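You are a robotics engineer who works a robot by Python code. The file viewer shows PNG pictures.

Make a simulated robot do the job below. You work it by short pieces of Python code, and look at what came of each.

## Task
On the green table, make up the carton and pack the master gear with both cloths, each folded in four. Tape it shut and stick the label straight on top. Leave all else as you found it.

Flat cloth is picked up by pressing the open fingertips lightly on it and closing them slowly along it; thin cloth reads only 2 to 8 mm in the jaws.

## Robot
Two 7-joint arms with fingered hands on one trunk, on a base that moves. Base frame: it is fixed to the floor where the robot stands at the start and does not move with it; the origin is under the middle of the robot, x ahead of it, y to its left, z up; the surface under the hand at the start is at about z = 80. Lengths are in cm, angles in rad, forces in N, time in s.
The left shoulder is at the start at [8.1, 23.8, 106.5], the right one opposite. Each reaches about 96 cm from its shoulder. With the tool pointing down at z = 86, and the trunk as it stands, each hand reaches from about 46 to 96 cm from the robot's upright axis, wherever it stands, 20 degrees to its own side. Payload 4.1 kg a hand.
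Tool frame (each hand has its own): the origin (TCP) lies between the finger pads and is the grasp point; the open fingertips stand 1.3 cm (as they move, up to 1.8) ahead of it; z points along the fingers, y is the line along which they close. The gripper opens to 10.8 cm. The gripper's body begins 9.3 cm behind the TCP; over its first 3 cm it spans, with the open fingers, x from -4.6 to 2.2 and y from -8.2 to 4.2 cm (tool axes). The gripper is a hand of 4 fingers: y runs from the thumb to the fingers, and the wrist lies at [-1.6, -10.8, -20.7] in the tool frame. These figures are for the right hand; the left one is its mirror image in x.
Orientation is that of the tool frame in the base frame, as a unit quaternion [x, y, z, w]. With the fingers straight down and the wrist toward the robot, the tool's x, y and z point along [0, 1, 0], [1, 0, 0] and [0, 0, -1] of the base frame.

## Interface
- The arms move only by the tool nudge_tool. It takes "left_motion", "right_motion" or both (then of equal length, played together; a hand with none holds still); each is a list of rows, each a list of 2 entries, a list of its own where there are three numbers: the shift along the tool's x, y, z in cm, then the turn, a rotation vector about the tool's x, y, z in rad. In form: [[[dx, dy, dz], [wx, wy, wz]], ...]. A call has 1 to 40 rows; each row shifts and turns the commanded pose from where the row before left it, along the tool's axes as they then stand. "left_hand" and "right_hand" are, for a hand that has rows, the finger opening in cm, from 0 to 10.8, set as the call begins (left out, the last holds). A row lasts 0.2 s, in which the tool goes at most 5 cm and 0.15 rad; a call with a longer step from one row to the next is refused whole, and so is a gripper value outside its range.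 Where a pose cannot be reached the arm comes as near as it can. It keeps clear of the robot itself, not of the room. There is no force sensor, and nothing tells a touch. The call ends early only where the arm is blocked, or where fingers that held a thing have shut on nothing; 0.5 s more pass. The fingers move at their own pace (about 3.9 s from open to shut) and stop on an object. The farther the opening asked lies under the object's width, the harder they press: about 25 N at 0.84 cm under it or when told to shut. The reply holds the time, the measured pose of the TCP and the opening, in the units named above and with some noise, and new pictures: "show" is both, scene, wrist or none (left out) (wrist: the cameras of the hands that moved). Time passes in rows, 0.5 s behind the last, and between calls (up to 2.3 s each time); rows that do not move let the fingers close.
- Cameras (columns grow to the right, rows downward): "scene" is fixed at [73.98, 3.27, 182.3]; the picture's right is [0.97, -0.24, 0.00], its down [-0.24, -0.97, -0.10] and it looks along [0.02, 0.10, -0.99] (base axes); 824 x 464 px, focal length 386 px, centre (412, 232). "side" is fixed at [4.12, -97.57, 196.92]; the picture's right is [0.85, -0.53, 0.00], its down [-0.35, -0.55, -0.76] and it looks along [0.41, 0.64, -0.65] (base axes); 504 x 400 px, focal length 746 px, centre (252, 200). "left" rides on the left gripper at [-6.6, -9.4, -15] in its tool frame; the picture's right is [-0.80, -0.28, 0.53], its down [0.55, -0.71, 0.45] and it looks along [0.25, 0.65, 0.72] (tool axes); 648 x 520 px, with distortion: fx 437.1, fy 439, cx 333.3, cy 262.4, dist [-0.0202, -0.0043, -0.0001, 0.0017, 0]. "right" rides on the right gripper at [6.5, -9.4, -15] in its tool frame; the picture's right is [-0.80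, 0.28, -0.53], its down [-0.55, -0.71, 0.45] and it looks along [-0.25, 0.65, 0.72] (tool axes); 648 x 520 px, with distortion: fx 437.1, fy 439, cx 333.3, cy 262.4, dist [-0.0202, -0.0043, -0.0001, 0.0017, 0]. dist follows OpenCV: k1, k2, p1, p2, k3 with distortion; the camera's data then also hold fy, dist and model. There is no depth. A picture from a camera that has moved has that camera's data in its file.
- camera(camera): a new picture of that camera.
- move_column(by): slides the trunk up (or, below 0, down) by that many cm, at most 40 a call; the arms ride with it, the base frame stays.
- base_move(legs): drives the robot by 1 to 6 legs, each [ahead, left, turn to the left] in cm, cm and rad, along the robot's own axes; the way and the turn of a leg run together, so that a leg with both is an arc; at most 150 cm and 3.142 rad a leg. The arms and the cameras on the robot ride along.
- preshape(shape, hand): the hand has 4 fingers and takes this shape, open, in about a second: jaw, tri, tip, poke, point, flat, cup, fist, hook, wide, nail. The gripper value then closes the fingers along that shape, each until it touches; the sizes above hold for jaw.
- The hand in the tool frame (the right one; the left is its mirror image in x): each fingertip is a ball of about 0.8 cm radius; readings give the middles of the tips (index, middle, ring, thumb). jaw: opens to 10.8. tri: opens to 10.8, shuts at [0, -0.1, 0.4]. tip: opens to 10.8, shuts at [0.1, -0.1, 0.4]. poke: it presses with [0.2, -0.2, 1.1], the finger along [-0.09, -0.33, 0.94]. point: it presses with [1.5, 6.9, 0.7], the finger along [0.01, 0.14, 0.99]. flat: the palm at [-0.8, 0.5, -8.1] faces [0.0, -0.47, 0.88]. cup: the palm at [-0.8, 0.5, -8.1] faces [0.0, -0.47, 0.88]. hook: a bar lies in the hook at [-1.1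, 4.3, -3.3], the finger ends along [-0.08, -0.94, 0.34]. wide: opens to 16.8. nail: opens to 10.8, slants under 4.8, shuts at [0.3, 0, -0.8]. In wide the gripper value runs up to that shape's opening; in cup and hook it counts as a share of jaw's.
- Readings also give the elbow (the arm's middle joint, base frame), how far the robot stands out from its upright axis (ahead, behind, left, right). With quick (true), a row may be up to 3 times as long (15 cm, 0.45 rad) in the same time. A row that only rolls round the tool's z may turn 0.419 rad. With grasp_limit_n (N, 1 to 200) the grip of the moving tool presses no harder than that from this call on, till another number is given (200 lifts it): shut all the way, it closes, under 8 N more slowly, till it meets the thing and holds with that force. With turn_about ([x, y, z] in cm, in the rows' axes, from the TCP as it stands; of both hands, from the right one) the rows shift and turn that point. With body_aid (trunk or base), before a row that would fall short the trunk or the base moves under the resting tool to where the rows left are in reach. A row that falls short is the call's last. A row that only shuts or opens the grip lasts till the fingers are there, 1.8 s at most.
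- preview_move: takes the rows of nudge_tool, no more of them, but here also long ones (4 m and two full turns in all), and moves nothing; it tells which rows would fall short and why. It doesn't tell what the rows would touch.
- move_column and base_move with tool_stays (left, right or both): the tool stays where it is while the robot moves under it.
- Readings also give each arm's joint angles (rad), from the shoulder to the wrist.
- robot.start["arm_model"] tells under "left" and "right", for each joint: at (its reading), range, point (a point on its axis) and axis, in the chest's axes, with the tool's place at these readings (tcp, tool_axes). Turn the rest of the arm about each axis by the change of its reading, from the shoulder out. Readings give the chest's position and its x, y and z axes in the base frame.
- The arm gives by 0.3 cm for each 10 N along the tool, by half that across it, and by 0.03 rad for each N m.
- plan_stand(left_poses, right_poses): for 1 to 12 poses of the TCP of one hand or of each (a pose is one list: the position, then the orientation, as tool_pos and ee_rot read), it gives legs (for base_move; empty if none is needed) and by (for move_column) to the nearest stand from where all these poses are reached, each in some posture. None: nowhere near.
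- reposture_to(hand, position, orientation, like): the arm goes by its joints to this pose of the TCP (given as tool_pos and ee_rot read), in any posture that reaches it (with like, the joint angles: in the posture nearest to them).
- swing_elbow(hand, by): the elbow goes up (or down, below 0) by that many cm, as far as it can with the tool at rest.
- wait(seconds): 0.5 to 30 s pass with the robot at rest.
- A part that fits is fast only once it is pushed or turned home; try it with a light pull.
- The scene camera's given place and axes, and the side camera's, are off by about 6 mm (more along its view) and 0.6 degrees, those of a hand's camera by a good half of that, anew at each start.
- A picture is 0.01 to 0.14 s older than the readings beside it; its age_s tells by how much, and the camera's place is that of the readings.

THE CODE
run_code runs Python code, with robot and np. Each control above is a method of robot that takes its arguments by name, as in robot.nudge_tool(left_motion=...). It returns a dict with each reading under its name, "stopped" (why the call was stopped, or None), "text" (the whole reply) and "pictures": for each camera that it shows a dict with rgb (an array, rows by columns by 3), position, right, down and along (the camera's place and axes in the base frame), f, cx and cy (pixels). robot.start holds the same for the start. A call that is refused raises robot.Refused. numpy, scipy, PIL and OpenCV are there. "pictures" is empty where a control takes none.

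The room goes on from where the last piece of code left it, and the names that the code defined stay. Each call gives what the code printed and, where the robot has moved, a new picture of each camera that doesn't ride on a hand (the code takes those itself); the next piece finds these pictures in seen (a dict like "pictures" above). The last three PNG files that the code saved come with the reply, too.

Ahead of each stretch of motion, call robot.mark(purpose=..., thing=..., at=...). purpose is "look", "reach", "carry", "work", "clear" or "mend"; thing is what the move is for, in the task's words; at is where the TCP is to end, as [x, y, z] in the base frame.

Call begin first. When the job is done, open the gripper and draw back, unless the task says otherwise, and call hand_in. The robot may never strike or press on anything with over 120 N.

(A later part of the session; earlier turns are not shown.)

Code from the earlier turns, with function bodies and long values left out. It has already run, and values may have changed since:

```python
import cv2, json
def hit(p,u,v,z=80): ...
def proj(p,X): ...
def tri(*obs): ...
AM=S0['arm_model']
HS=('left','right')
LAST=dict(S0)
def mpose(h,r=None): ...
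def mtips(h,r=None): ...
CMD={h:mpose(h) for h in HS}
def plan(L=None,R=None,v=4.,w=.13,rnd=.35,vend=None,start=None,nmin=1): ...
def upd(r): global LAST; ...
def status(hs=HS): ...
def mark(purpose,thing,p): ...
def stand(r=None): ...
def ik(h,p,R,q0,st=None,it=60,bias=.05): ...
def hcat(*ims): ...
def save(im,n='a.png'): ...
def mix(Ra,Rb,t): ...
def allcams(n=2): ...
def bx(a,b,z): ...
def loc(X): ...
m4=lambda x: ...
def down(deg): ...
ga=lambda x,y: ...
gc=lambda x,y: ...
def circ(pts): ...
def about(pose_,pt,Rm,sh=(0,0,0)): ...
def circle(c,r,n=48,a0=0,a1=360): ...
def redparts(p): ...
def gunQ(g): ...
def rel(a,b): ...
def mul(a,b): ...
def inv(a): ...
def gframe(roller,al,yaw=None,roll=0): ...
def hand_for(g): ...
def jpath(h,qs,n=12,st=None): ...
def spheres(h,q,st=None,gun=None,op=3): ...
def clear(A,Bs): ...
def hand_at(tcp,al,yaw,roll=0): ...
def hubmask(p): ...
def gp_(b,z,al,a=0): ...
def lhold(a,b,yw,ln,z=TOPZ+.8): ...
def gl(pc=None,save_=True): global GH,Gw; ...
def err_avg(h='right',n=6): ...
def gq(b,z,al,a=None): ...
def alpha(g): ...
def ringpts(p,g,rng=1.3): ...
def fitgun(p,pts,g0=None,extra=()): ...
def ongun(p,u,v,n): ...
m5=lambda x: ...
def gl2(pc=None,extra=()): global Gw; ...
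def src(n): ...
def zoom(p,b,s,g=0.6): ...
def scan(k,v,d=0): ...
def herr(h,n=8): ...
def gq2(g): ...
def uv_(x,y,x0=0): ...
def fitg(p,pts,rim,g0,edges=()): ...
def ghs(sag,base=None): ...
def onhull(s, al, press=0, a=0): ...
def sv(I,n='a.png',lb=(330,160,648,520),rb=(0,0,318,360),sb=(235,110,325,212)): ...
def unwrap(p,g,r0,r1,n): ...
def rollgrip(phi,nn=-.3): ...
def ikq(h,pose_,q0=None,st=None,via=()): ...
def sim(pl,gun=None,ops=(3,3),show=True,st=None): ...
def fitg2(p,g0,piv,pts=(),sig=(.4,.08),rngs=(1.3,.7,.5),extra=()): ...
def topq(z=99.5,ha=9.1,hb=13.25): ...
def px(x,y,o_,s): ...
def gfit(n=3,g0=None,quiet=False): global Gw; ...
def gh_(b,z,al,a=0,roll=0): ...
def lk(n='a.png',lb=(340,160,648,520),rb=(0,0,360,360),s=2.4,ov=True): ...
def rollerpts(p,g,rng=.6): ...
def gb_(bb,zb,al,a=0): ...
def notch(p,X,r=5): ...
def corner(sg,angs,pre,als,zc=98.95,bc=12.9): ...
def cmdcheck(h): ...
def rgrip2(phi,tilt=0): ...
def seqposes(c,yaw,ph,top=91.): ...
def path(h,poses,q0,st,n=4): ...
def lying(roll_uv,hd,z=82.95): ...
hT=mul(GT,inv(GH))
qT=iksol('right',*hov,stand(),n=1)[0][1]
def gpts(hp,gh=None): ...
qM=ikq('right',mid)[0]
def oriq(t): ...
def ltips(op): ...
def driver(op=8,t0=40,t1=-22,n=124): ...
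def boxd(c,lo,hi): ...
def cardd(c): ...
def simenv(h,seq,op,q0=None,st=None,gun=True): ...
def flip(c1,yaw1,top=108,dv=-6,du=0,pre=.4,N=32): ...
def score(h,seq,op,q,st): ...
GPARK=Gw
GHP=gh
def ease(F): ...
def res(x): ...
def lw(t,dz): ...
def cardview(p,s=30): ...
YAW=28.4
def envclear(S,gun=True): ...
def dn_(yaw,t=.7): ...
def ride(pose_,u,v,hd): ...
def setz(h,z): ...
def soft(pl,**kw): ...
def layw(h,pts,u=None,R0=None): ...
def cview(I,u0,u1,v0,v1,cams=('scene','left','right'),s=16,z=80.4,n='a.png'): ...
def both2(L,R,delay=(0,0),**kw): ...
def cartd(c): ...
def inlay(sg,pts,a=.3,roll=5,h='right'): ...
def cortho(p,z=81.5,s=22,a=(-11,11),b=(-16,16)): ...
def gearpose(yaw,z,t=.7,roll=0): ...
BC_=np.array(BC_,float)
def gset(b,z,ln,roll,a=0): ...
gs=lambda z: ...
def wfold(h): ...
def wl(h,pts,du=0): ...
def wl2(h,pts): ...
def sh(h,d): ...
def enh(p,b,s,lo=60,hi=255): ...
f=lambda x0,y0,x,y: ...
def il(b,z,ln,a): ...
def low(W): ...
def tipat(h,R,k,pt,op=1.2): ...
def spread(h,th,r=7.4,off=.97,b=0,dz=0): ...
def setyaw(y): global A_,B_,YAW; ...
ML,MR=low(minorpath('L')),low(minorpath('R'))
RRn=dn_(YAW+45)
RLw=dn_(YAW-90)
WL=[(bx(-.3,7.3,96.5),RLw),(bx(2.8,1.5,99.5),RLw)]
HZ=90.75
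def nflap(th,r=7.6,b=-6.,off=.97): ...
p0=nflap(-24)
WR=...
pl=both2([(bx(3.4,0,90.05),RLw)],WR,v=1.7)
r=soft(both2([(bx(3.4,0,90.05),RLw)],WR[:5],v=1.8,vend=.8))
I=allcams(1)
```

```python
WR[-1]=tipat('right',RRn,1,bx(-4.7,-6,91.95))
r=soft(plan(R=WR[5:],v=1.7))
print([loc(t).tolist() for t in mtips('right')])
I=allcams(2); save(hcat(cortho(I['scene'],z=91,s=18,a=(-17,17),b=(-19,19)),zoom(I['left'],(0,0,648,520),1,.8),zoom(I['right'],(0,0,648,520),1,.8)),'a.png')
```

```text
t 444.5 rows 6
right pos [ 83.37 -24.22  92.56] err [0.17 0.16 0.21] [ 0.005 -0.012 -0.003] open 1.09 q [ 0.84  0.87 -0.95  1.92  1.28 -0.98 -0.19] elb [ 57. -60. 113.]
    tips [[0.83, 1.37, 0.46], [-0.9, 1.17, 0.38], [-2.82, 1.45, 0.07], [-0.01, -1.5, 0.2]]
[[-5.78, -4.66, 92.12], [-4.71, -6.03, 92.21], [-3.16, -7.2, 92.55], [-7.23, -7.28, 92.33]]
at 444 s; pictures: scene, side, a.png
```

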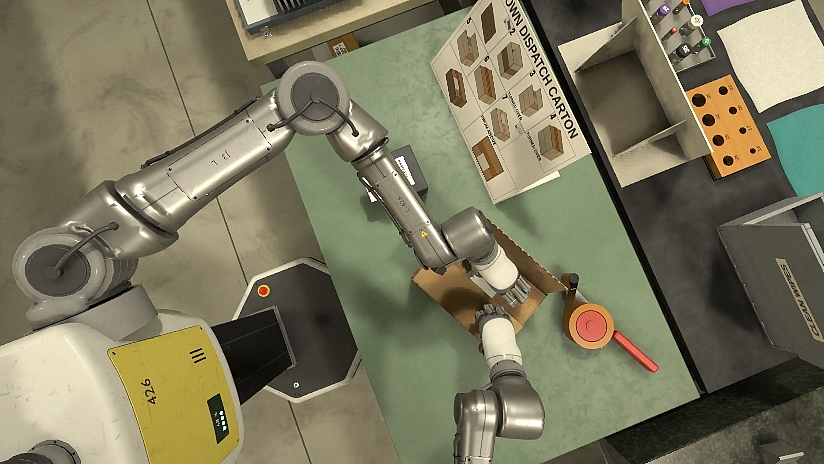

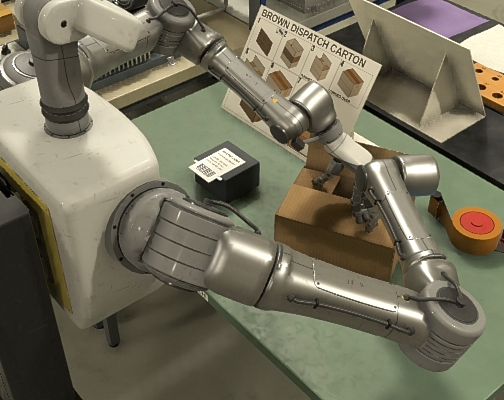

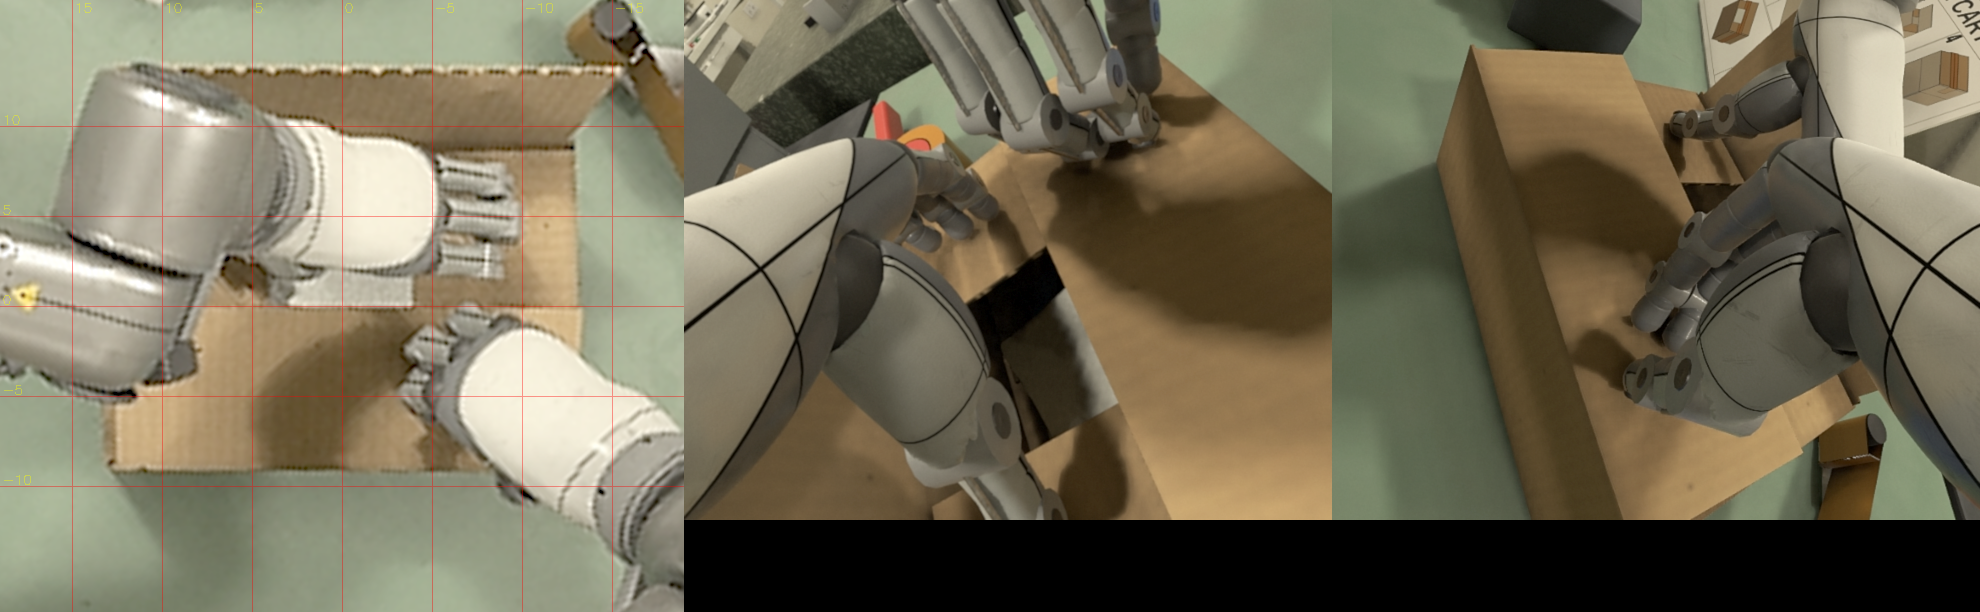

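```python
RLf=dn_(YAW-45)
def fflap(th,r=7.6,b=5.2,off=.97):
    t=np.radians(th); return tipat('left',RLf,0,bx(8.95-r*np.sin(t)+off*np.cos(t),b,HZ+r*np.cos(t)+off*np.sin(t)),op=6)
f0=fflap(-25)
WL0=[(bx(3.8,1,98),RLw),(bx(6,5,103),mix(RLw,RLf,.45))]
WL1=[(f0[0]+[0,0,4.8],RLf),f0,fflap(-10),fflap(5),fflap(25),fflap(45,7.4),fflap(62,7.1),tipat('left',RLf,0,bx(2.3,5.2,92.3),op=6)]
pl=plan(L=WL0+WL1,v=2); simenv('left',pl['left'],6); print(sim(pl,None,(10,1.2),False))
mark('reach','carton long flaps',f0[0])
r=soft(plan(L=WL0,v=2.6),lh=10.8)
r=robot.preshape(shape='jaw',hand='left'); upd(r); status()
for h in HS: cmdcheck(h)
```

```text
left err 0.0 margin (0.44, 4, 18) {'disp': (15.7, 'thumb', 13), 'card': (10.7, 'fing', 12), 'table': (9.7, 'thumb', 0), 'gun': (10.3, 'fing', 0), 'carton': (-1.8, 'thumb', 19)} q [ 1.06  0.77 -1.41  2.06  0.49 -1.22  1.38]
(2.9, 'fing', 'fing')
t 446.5 rows 8
left pos [ 89.07  -8.86 102.85] err [-0.12 -0.14 -0.15] [0.003 0.005 0.001] open 10.8 q [ 1.5   0.89 -1.6   1.92  1.04 -0.73  0.88] elb [ 65.  29. 132.]
    tips [[-0.95, 6.01, 0.38], [1.04, 6.21, 0.37], [2.65, 6.13, 0.04], [0.67, -6.11, 0.2]]
left pos [ 89.06  -8.91 102.81] err [-0.12 -0.19 -0.19] [0.003 0.007 0.   ] open 10.8 q [ 1.5   0.89 -1.6   1.92  1.04 -0.73  0.88] elb [ 65.  29. 132.]
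    tips [[-0.95, 6.01, 0.38], [1.04, 6.21, 0.37], [2.72, 6.29, 0.02], [0.67, -6.11, 0.2]]
right pos [ 83.36 -24.26  92.53] err [0.16 0.12 0.18] [ 0.004 -0.01  -0.002] open 1.1 q [ 0.84  0.87 -0.94  1.93  1.29 -0.99 -0.18] elb [ 57. -60. 113.]
    tips [[0.83, 1.37, 0.46], [-1.1, 1.3, 0.41], [-2.82, 1.45, 0.07], [-0.01, -1.5, 0.2]]
left robot cmd - CMD [-0.08 -0.1  -0.27]  robot cmd - measured [ 0.04  0.09 -0.06]
right robot cmd - CMD [ 0.1   0.12 -0.1 ]  robot cmd - measured [-0.07  0.01 -0.29]
at 447 s; pictures: scene, side
```

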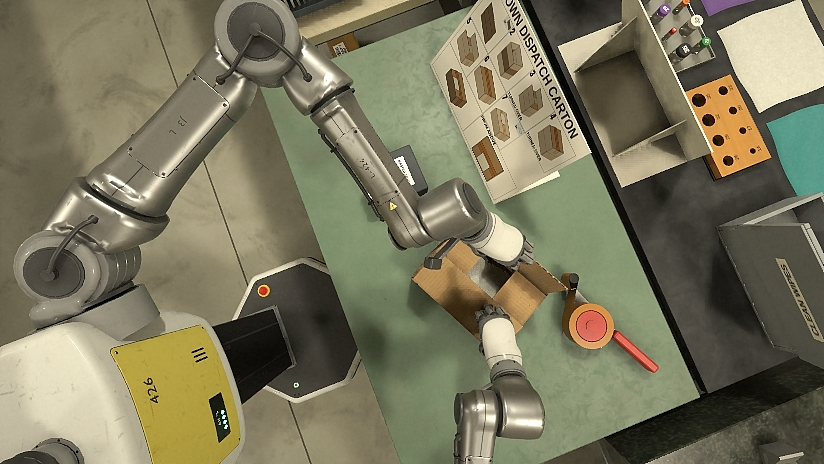

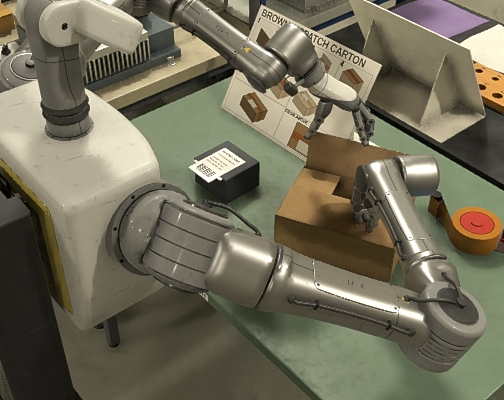

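```python
CMD['left']=(CMD['left'][0]+[-.08,-.1,-.2],CMD['left'][1])
mark('work','carton long flaps',WL1[-1][0])
r=soft(plan(L=WL1[:5],v=1.7,vend=.8),lh=6.0)
ok=np.linalg.norm(mpose('left')[0]-CMD['left'][0])<.4; print(ok)
if ok: r=soft(plan(L=WL1[5:],v=1.7))
print([loc(t).tolist() for t in mtips('left')])
I=allcams(2); save(hcat(cortho(I['scene'],z=91.2,s=18,a=(-17,17),b=(-19,19)),zoom(I['left'],(0,0,648,520),1,.8),zoom(I['right'],(0,0,648,520),1,.8)),'a.png')
```

```text
t 450.1 rows 11
left pos [86.34 -6.11 98.47] err [0.04 0.16 0.05] [0.006 0.001 0.002] open 6.17 q [ 1.35  0.88 -1.59  2.05  0.67 -1.06  1.46] elb [ 65.  30. 127.]
    tips [[-0.8, 4.37, 0.43], [0.98, 3.81, 0.46], [2.71, 3.83, -0.09], [0.43, -3.83, 0.33]]
True
t 452.0 rows 7
left pos [82.47 -8.38 92.95] err [ 0.03 -0.17  0.28] [-0.002 -0.006 -0.004] open 5.92 q [ 1.24  0.8  -1.63  2.08  0.49 -1.12  1.57] elb [ 65.  29. 122.]
    tips [[-0.87, 3.54, 0.4], [0.98, 3.81, 0.46], [2.71, 3.83, -0.09], [0.43, -3.83, 0.33]]
[[2.05, 5.2, 92.62], [3.55, 6.31, 92.56], [4.78, 7.52, 93.11], [-2.22, 11.34, 92.55]]
at 452 s; pictures: scene, side, a.png
```

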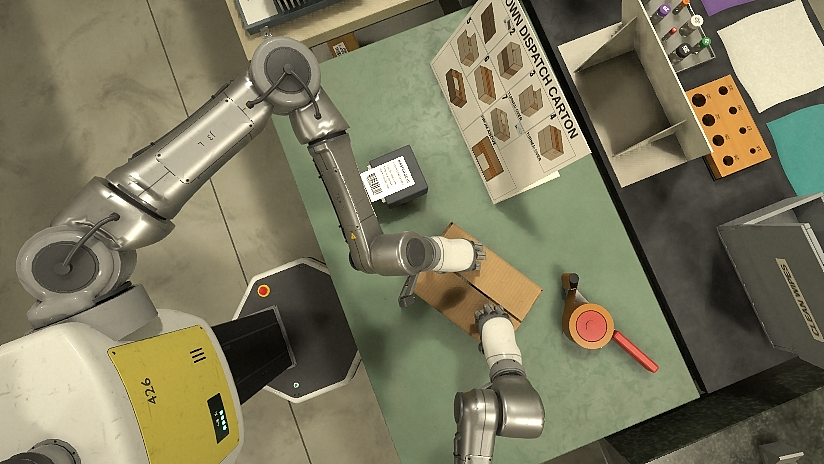

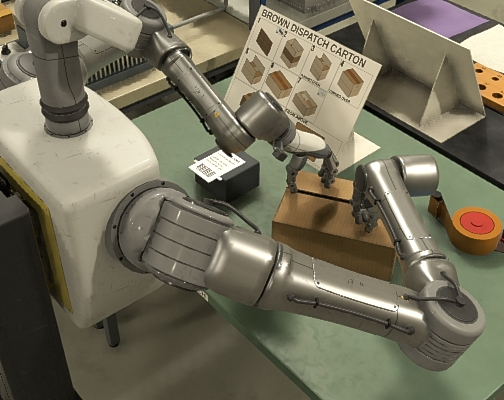

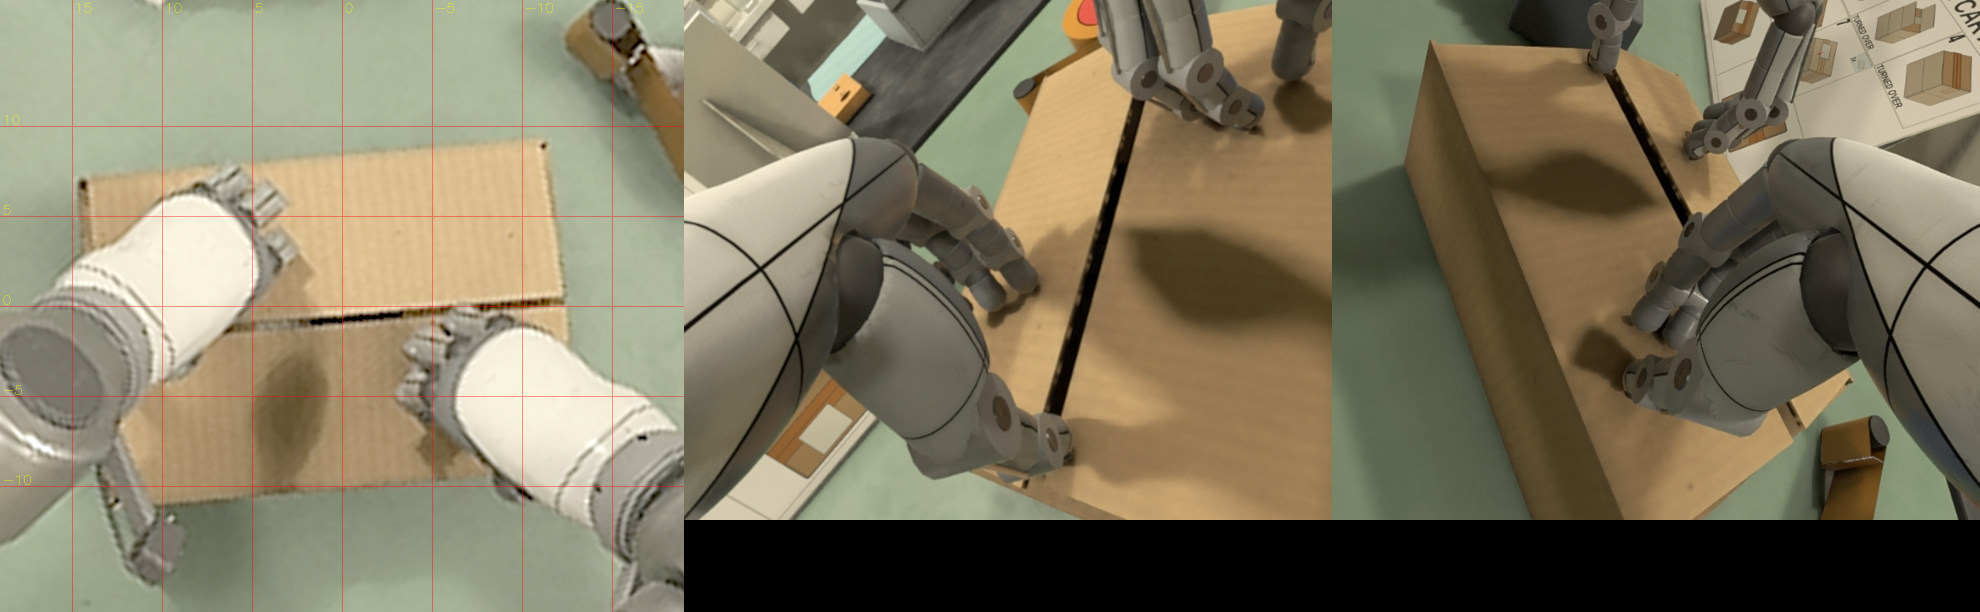

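```python
I=allcams(4); L_,R_,S_,D_=I['left'],I['right'],I['scene'],I['side']
save(hcat(zoom(R_,(50,10,380,230),3,.7),zoom(R_,(400,350,560,520),3.8,.7)),'a.png')
save(hcat(zoom(S_,(400,210,555,360),6,.9),zoom(D_,(260,150,410,295),6,.7)),'b.png')
save(hcat(zoom(L_,(300,0,648,260),2.6,.8),zoom(L_,(260,380,470,520),4,.8)),'c.png')
```

```text
at 452 s; pictures: a.png, b.png, c.png
```

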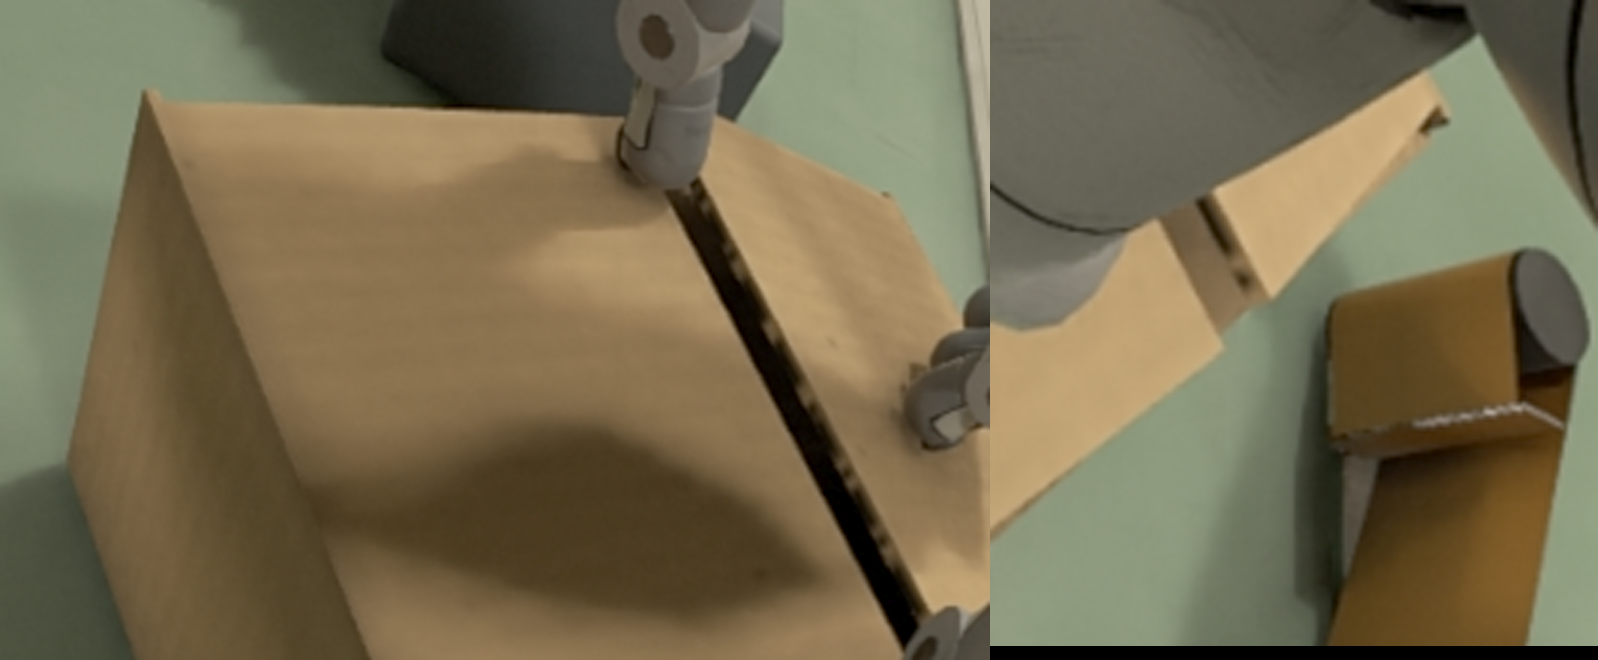

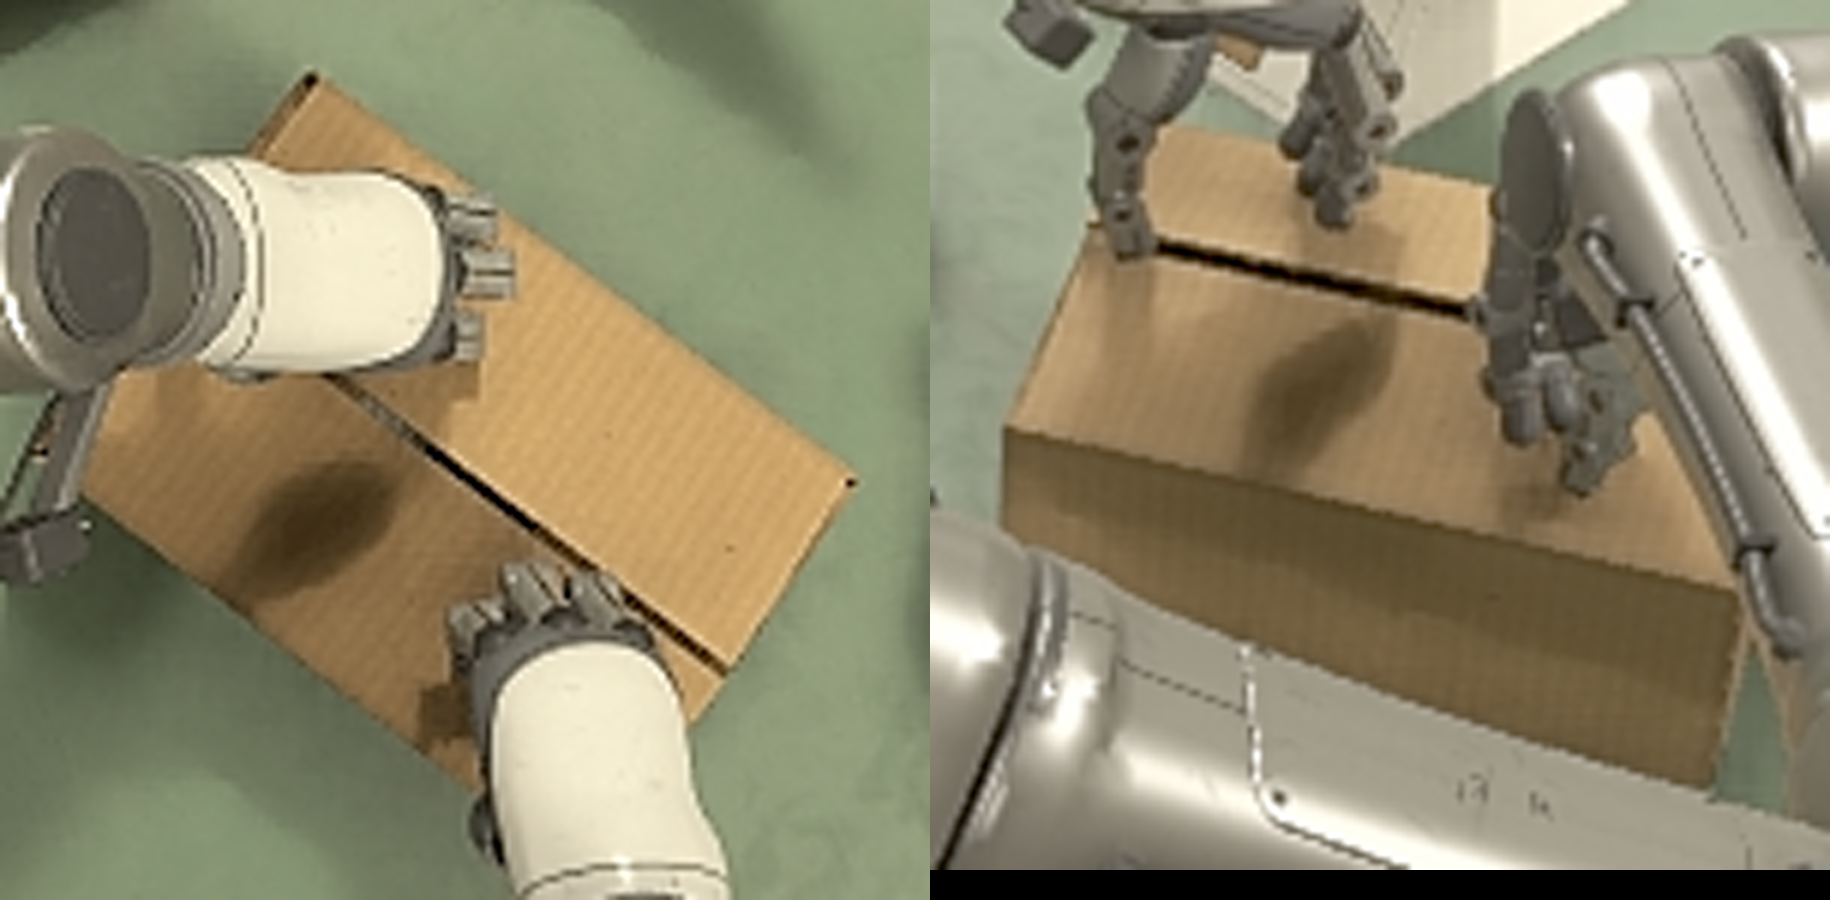

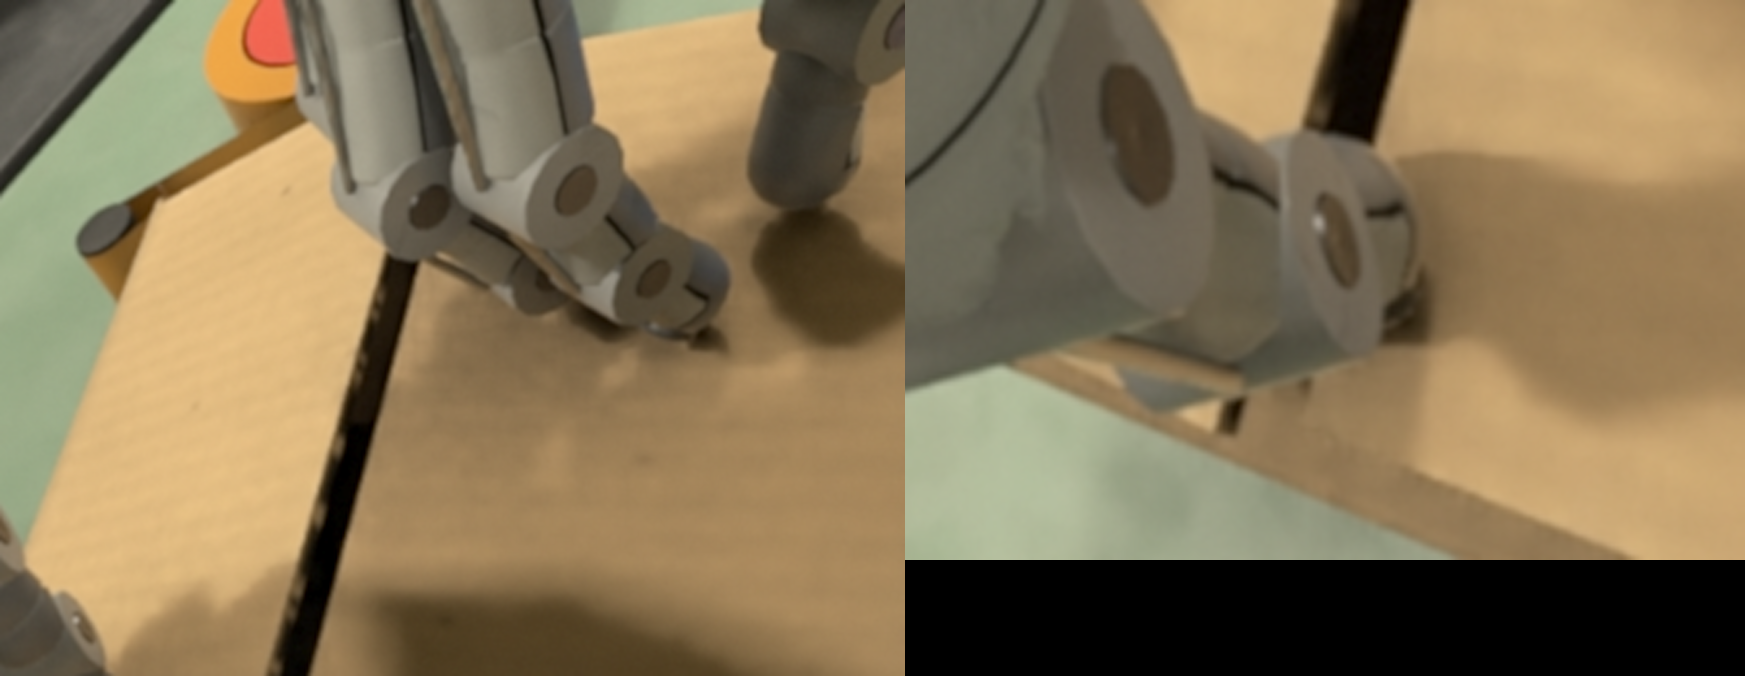

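```python
def zp(x0,y0,s,x,y): return x0+(x+.5)/s-.5,y0+(y+.5)/s-.5
O={'NL':[(R_,*zp(50,10,3,147,90)),(D_,*zp(260,150,6,73,425))],
   'FR':[(R_,*zp(400,350,3.8,458,118)),(S_,*zp(400,210,6,858,483))],
   'FL':[(R_,*zp(50,10,3,889,193)),(S_,*zp(400,210,6,312,70))],
   'seamR_F':[(R_,*zp(400,350,3.8,282,297)),(S_,*zp(400,210,6,732,668))],
   'seamR_N':[(R_,*zp(400,350,3.8,232,348)),(S_,*zp(400,210,6,724,679))],
   'FRl':[(L_,*zp(300,0,2.6,160,190)),(R_,*zp(400,350,3.8,458,118))]}
for k,o in O.items():
    X,e=tri(*o); print(k,loc(X),e,[loc(hit(*x,90.7)).tolist() for x in o])
print('NL bottom',loc(hit(R_,*zp(50,10,3,68,462),80.2)))
```

```text
NL [-11.17  12.7   90.39] [0.0, 0.0] [[-11.29, 12.31, 90.7], [-11.49, 12.57, 90.7]]
FR [  9.18 -11.58  90.55] [0.04, 0.04] [[8.93, -11.52, 90.7], [9.16, -11.58, 90.7]]
FL [ 7.26 14.56 90.32] [0.06, 0.06] [[6.75, 14.02, 90.7], [7.16, 14.59, 90.7]]
seamR_F [  0.45 -11.94  92.5 ] [0.03, 0.03] [[2.64, -12.35, 90.7], [0.61, -12.51, 90.7]]
seamR_N [  0.01 -12.26  91.74] [0.02, 0.02] [[1.19, -12.54, 90.7], [0.09, -12.55, 90.7]]
FRl [  9.41 -11.58  90.45] [0.05, 0.05] [[9.19, -11.32, 90.7], [8.93, -11.52, 90.7]]
NL bottom [-11.26  12.54  80.2 ]
at 452 s; pictures: none, as the robot has not moved
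```

```python
BC_[:2]=bx(-.95,.6,0)[:2]; setyaw(31.3); print(BC_)
TOP=90.9
RLf=dn_(YAW-43)
s1=tipat('left',RLf,0,bx(2.25,4.2,92.3),op=7); s2=tipat('left',RLf,0,bx(2.25,4.2,91.25),op=7)
cR=CMD['right']
mark('work','carton long flaps',s2[0])
pl=plan(L=[s1,s2],R=[(cR[0]-[0,0,.45],cR[1]),(cR[0]-[0,0,.5],cR[1])],v=.55,rnd=.2)
r=soft(pl,lh=7.0)
print([loc(t).tolist() for h in HS for t in mtips(h)])
I=allcams(2); save(hcat(cortho(I['scene'],z=TOP,s=18,a=(-17,17),b=(-19,19)),zoom(I['left'],(0,0,648,520),1,.8),zoom(I['right'],(0,0,648,520),1,.8)),'a.png')
```

```text
[ 84.96372309 -15.77933158]
t 454.1 rows 8
left pos [80.6  -9.4  91.97] err [-0.06 -0.09  0.35] [-0.001 -0.008 -0.005] open 6.79 q [ 1.21  0.75 -1.62  2.1   0.45 -1.26  1.69] elb [ 65.  27. 120.]
    tips [[-0.94, 4.37, 0.56], [1.03, 4.19, 0.36], [2.69, 4.27, -0.08], [0.43, -3.83, 0.33]]
right pos [ 83.36 -24.19  91.91] err [0.16 0.19 0.06] [ 0.004 -0.008 -0.   ] open 1.04 q [ 0.83  0.86 -0.95  1.91  1.28 -0.98 -0.2 ] elb [ 57. -60. 112.]
    tips [[0.81, 1.35, 0.52], [-1.03, 1.48, 0.49], [-2.82, 1.45, 0.07], [-0.02, -1.43, 0.33]]
[[2.13, 4.03, 91.5], [3.35, 5.59, 91.69], [4.54, 6.74, 92.14], [-2.9, 10.65, 91.56], [-5.23, -4.86, 91.41], [-3.93, -6.18, 91.45], [-2.8, -7.56, 91.88], [-6.81, -7.3, 91.55]]
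at 454 s; pictures: scene, side, a.png
```

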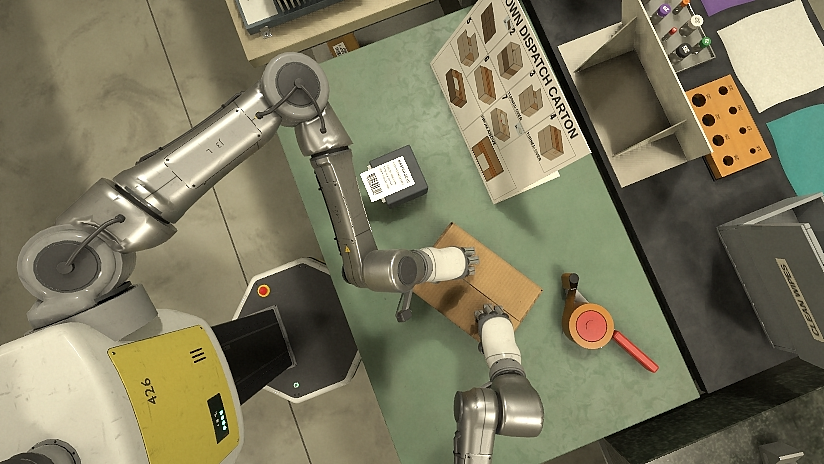

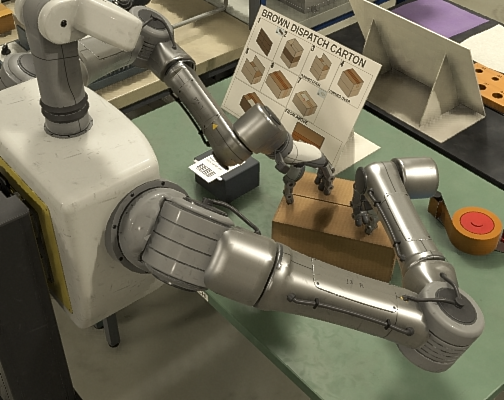

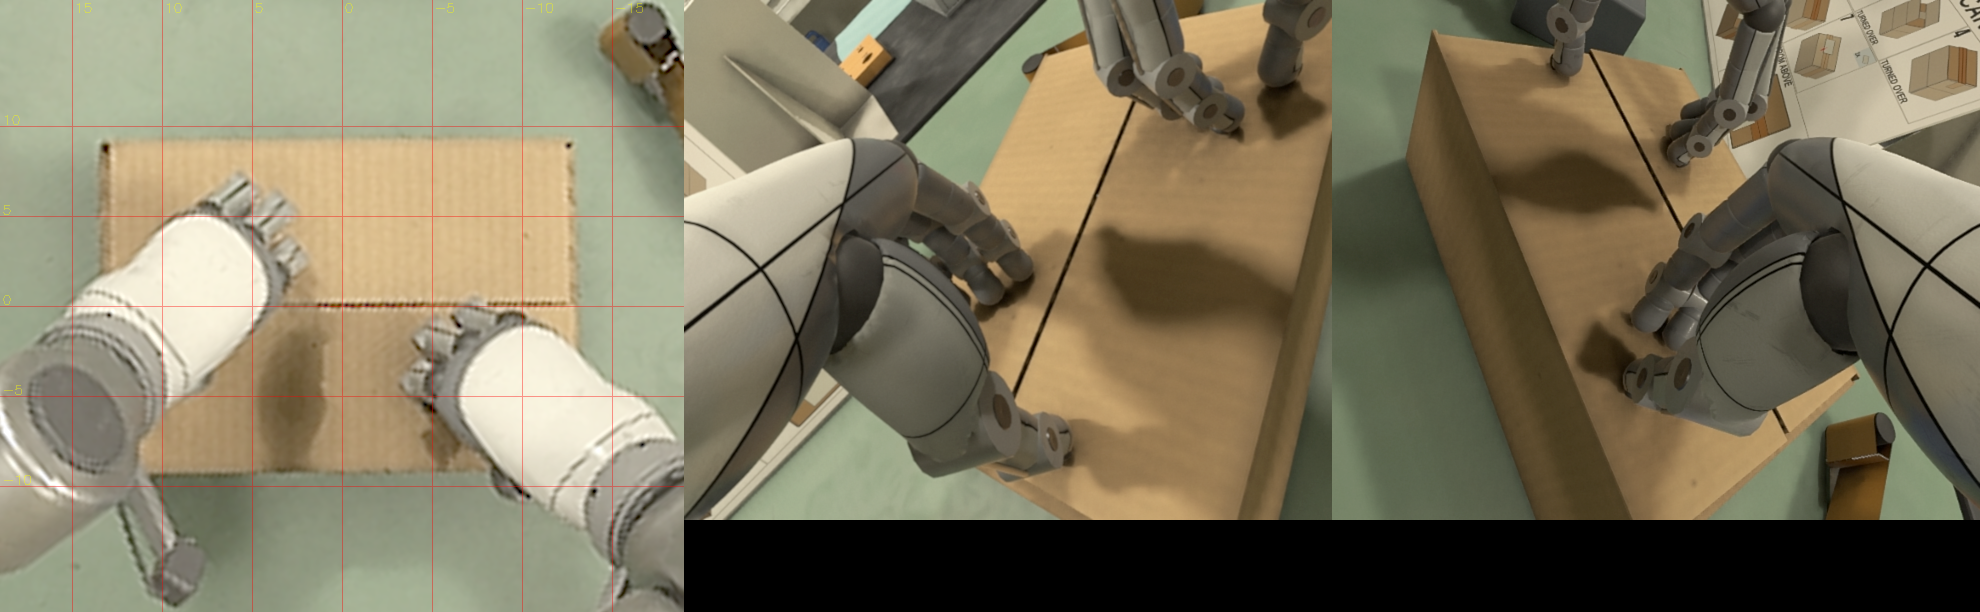

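```python
BC_[:2]=bx(.05,.2,0)[:2]; TOP=90.8; DZ=-8.6; CT=91.0
print('qM',np.round(qM,2),'qT',np.round(qT,2))
GH=GHP
def ghT(b,z,al,a=0): return gh_(b,z+DZ,al,a)
def gbT(b,z,al,a=0): return gb_(b,z+DZ,al,a)
tape=[ghT(-16,94.4,81),ghT(-14,94.4,81),ghT(-14,98.5,79),ghT(-12,100.35,75),ghT(-5,100.35,68),ghT(11,100.35,48),ghT(14.05,98.5,44),ghT(14.05,93.4,42),gbT(13,96,50),gbT(12.9,96.1,55.5),ghT(18.5,96,58)]
s0=stand()
for dz in(0,-5,-8.6):
    st=(s0[0]+[0,0,dz],s0[1]); print('== chest',st[0][2])
    q,e,el=ik('right',*hT,np.array(qT),st,it=100); print('park',q.round(2),round(e,3),el.round(0))
    q,e,el=ik('right',*tape[-1],np.array(qM),st,it=200)
    for w in tape[::-1]:
        q,e,el=ik('right',*w,q,st,it=100); print('  ',loc(w[0]),q.round(2),round(e,3),el.round(0),envclear(spheres('right',q,st,gun=GH,op=9),False))
    ql,e,el=ik('left',*CMD['left'],np.array(LAST['left_joint angles']),st,it=100); print('left',ql.round(2),e,el.round(0))
print(np.round(AM['right']['range'],2))
o_=proj(I['scene'],np.array([GPARK[0],GPARK[0]+GPARK[1]@[10.45,6.05,-2.9],GPARK[0]+GPARK[1]@[28.5,3.7,0]])); print(o_)
im=zoom(I['scene'],(550,260,680,390),7,1)
for x,y in o_: cv2.circle(im,(int((x-550+.5)*7),int((y-260+.5)*7)),4,(0,255,255),-1)
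save(im)
```

```text
qM [ 1.12  0.68 -0.62  2.02 -1.82  0.8   1.24] qT [ 1.19  0.79 -0.77  1.53  1.03 -1.33  0.34]
== chest 126.82
park [ 1.02  0.44 -0.95  0.81  0.96 -0.73  0.02] 0.002 [ 65. -45. 111.]
   [-0.55 18.87 98.72] [ 0.59  0.49 -0.91  1.92 -2.37  0.5   1.04] 0.0 [ 53. -50.  99.] {'disp': (8.2, 'roller'), 'card': (21.8, 'roller'), 'table': (6.1, 'roller'), 'carton': (3.8, 'roller')}
   [-0.55 15.22 96.33] [ 0.6   0.57 -0.96  1.85 -2.25  0.4   0.92] 0.0 [ 53. -53. 101.] {'disp': (10.1, 'fing'), 'card': (19.5, 'roller'), 'table': (3.7, 'roller'), 'carton': (-0.4, 'roller')}
   [-0.55 16.15 95.97] [ 0.55  0.51 -0.89  1.88 -2.34  0.54  0.87] 0.0 [ 52. -52.  99.] {'disp': (9.3, 'fing'), 'card': (19.4, 'roller'), 'table': (3.5, 'roller'), 'carton': (-0.5, 'roller')}
   [-0.55 17.53 95.58] [ 0.52  0.44 -0.85  1.92 -2.48  0.71  0.83] 0.0 [ 51. -49.  97.] {'disp': (7.8, 'fing'), 'card': (19.3, 'roller'), 'table': (3.5, 'roller'), 'carton': (-0.7, 'roller')}
   [ -0.55  17.15 100.79] [ 0.55  0.43 -0.76  2.   -2.42  0.82  0.86] 0.0 [ 53. -49.  98.] {'disp': (11.5, 'fing'), 'card': (21.1, 'roller'), 'table': (8.6, 'roller'), 'carton': (-0.7, 'roller')}
   [ -0.55  13.33 102.83] [ 0.56  0.52 -0.71  1.98 -2.25  0.75  0.81] 0.0 [ 53. -52. 100.] {'disp': (15.2, 'roller'), 'card': (21.3, 'roller'), 'table': (10.4, 'roller'), 'carton': (0.8, 'roller')}
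   [ -0.55  -6.6  102.96] [ 0.45  0.72 -0.58  1.62 -1.08  0.64 -0.09] 0.0 [ 48. -59. 102.] {'disp': (28.8, 'roller'), 'card': (23.8, 'roller'), 'table': (10.5, 'roller'), 'carton': (6.0, 'roller')}
   [ -0.55 -14.95 102.68] [ 0.46  0.7  -0.47  1.4  -0.87  0.85 -0.23] 0.0 [ 49. -59. 102.] {'disp': (35.3, 'roller'), 'card': (27.5, 'roller'), 'table': (10.5, 'roller'), 'carton': (-0.0, 'roller')}
   [ -0.55 -17.71 100.6 ] [ 0.46  0.67 -0.45  1.27 -0.79  0.94 -0.31] 0.0 [ 49. -58. 101.] {'disp': (37.0, 'roller'), 'card': (28.5, 'roller'), 'table': (8.6, 'roller'), 'carton': (-0.7, 'roller')}
   [ -0.55 -18.08  96.37] [ 0.45  0.61 -0.45  1.15 -0.75  1.   -0.4 ] 0.0 [ 49. -56.  99.] {'disp': (36.9, 'roller'), 'card': (27.9, 'roller'), 'table': (4.5, 'roller'), 'carton': (-0.7, 'roller')}
   [ -0.55 -20.08  96.37] [ 0.48  0.62 -0.45  1.08 -0.73  1.05 -0.43] 0.0 [ 50. -56. 100.] {'disp': (38.8, 'roller'), 'card': (29.4, 'roller'), 'table': (4.5, 'roller'), 'carton': (1.3, 'roller')}
left [ 1.19  0.74 -1.6   2.08  0.46 -1.26  1.67] 7.302930204767143e-05 [ 65.  27. 119.]
== chest 121.82
park [ 1.03  0.51 -0.92  0.95  0.94 -0.83  0.08] 0.0 [ 65. -47. 107.]
   [-0.55 18.87 98.72] [ 0.65  0.5  -0.86  2.   -2.39  0.62  1.15] 0.0 [ 55. -50.  96.] {'disp': (8.2, 'roller'), 'card': (21.8, 'roller'), 'table': (6.1, 'roller'), 'carton': (3.8, 'roller')}
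   [-0.55 15.22 96.33] [ 0.64  0.58 -0.88  1.95 -2.28  0.53  1.02] 0.0 [ 55. -53.  97.] {'disp': (10.1, 'fing'), 'card': (19.5, 'roller'), 'table': (3.7, 'roller'), 'carton': (-0.4, 'roller')}
   [-0.55 16.15 95.97] [ 0.62  0.53 -0.85  1.97 -2.36  0.65  0.99] 0.0 [ 54. -52.  96.] {'disp': (9.3, 'fing'), 'card': (19.4, 'roller'), 'table': (3.5, 'roller'), 'carton': (-0.5, 'roller')}
   [-0.55 17.53 95.58] [ 0.62  0.47 -0.83  2.01 -2.48  0.81  0.96] 0.0 [ 55. -50.  95.] {'disp': (7.8, 'fing'), 'card': (19.3, 'roller'), 'table': (3.5, 'roller'), 'carton': (-0.7, 'roller')}
   [ -0.55  17.15 100.79] [ 0.66  0.46 -0.75  2.07 -2.41  0.91  0.99] 0.0 [ 56. -49.  96.] {'disp': (11.5, 'fing'), 'card': (21.1, 'roller'), 'table': (8.6, 'roller'), 'carton': (-0.7, 'roller')}
   [ -0.55  13.33 102.83] [ 0.67  0.55 -0.69  2.05 -2.24  0.83  0.94] 0.0 [ 56. -52.  98.] {'disp': (15.2, 'roller'), 'card': (21.3, 'roller'), 'table': (10.4, 'roller'), 'carton': (0.8, 'roller')}
   [ -0.55  -6.6  102.96] [ 0.51  0.77 -0.56  1.69 -1.13  0.64  0.07] 0.0 [ 50. -60.  99.] {'disp': (28.8, 'roller'), 'card': (23.8, 'roller'), 'table': (10.4, 'roller'), 'carton': (6.0, 'roller')}
   [ -0.55 -14.95 102.68] [ 0.5   0.74 -0.45  1.47 -0.91  0.83 -0.1 ] 0.0 [ 50. -60.  98.] {'disp': (35.3, 'roller'), 'card': (27.5, 'roller'), 'table': (10.5, 'roller'), 'carton': (-0.0, 'roller')}
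   [ -0.55 -17.71 100.6 ] [ 0.49  0.71 -0.42  1.35 -0.83  0.92 -0.18] 0.0 [ 50. -59.  97.] {'disp': (37.0, 'roller'), 'card': (28.5, 'roller'), 'table': (8.6, 'roller'), 'carton': (-0.7, 'roller')}
   [ -0.55 -18.08  96.37] [ 0.46  0.65 -0.42  1.26 -0.8   0.96 -0.27] 0.0 [ 49. -58.  96.] {'disp': (36.9, 'roller'), 'card': (27.9, 'roller'), 'table': (4.5, 'roller'), 'carton': (-0.7, 'roller')}
   [ -0.55 -20.08  96.37] [ 0.49  0.66 -0.42  1.2  -0.77  1.01 -0.3 ] 0.0 [ 50. -58.  96.] {'disp': (38.8, 'roller'), 'card': (29.4, 'roller'), 'table': (4.5, 'roller'), 'carton': (1.3, 'roller')}
left [ 1.27  0.78 -1.56  2.16  0.56 -1.3   1.66] 7.281220807922511e-05 [ 66.  28. 118.]
== chest 118.22
park [ 1.05  0.56 -0.9   1.03  0.94 -0.9   0.12] 0.001 [ 65. -49. 105.]
   [-0.55 18.87 98.72] [ 0.71  0.5  -0.82  2.06 -2.38  0.7   1.22] 0.0 [ 57. -50.  94.] {'disp': (8.2, 'roller'), 'card': (21.8, 'roller'), 'table': (6.1, 'roller'), 'carton': (3.8, 'roller')}
   [-0.55 15.22 96.33] [ 0.69  0.59 -0.85  2.01 -2.29  0.61  1.1 ] 0.0 [ 56. -53.  95.] {'disp': (10.1, 'fing'), 'card': (19.5, 'roller'), 'table': (3.7, 'roller'), 'carton': (-0.4, 'roller')}
   [-0.55 16.15 95.97] [ 0.69  0.54 -0.82  2.03 -2.36  0.72  1.07] 0.0 [ 56. -52.  94.] {'disp': (9.3, 'fing'), 'card': (19.4, 'roller'), 'table': (3.5, 'roller'), 'carton': (-0.5, 'roller')}
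   [-0.55 17.53 95.58] [ 0.7   0.49 -0.83  2.06 -2.47  0.87  1.05] 0.0 [ 57. -50.  94.] {'disp': (7.8, 'fing'), 'card': (19.3, 'roller'), 'table': (3.5, 'roller'), 'carton': (-0.7, 'roller')}
   [ -0.55  17.15 100.79] [ 0.76  0.48 -0.74  2.1  -2.39  0.96  1.08] 0.0 [ 59. -49.  95.] {'disp': (11.5, 'fing'), 'card': (21.1, 'roller'), 'table': (8.6, 'roller'), 'carton': (-0.7, 'roller')}
   [ -0.55  13.33 102.83] [ 0.75  0.57 -0.68  2.08 -2.23  0.88  1.03] 0.0 [ 58. -52.  97.] {'disp': (15.2, 'roller'), 'card': (21.3, 'roller'), 'table': (10.5, 'roller'), 'carton': (0.8, 'roller')}
   [ -0.55  -6.6  102.96] [ 0.56  0.8  -0.54  1.72 -1.16  0.65  0.18] 0.001 [ 51. -61.  97.] {'disp': (28.8, 'roller'), 'card': (23.8, 'roller'), 'table': (10.5, 'roller'), 'carton': (6.0, 'roller')}
   [ -0.55 -14.95 102.68] [ 0.54  0.78 -0.43  1.51 -0.93  0.83 -0.01] 0.0 [ 51. -61.  96.] {'disp': (35.3, 'roller'), 'card': (27.5, 'roller'), 'table': (10.4, 'upper'), 'carton': (-0.0, 'roller')}
   [ -0.55 -17.71 100.6 ] [ 0.52  0.74 -0.4   1.4  -0.85  0.91 -0.09] 0.0 [ 50. -60.  95.] {'disp': (37.0, 'roller'), 'card': (28.5, 'roller'), 'table': (8.6, 'roller'), 'carton': (-0.7, 'roller')}
   [ -0.55 -18.08  96.37] [ 0.48  0.68 -0.4   1.32 -0.82  0.95 -0.18] 0.0 [ 50. -58.  93.] {'disp': (36.9, 'roller'), 'card': (27.9, 'roller'), 'table': (4.5, 'roller'), 'carton': (-0.7, 'roller')}
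   [ -0.55 -20.08  96.37] [ 0.51  0.69 -0.39  1.26 -0.8   0.99 -0.21] 0.0 [ 50. -59.  94.] {'disp': (38.8, 'roller'), 'card': (29.4, 'roller'), 'table': (4.5, 'roller'), 'carton': (1.3, 'roller')}
left [ 1.33  0.81 -1.53  2.2   0.64 -1.33  1.65] 8.120864515276654e-05 [ 66.  28. 117.]
[[-1.15  2.97]
 [-0.4   2.57]
 [-2.57  2.57]
 [ 0.03  2.51]
 [-2.86  2.86]
 [-2.01  2.01]
 [-3.    3.  ]]
[[569.10447864 277.82501623]
 [590.63930831 326.58495189]
 [648.16232417 369.65047354]]
at 454 s; pictures: a.png
```

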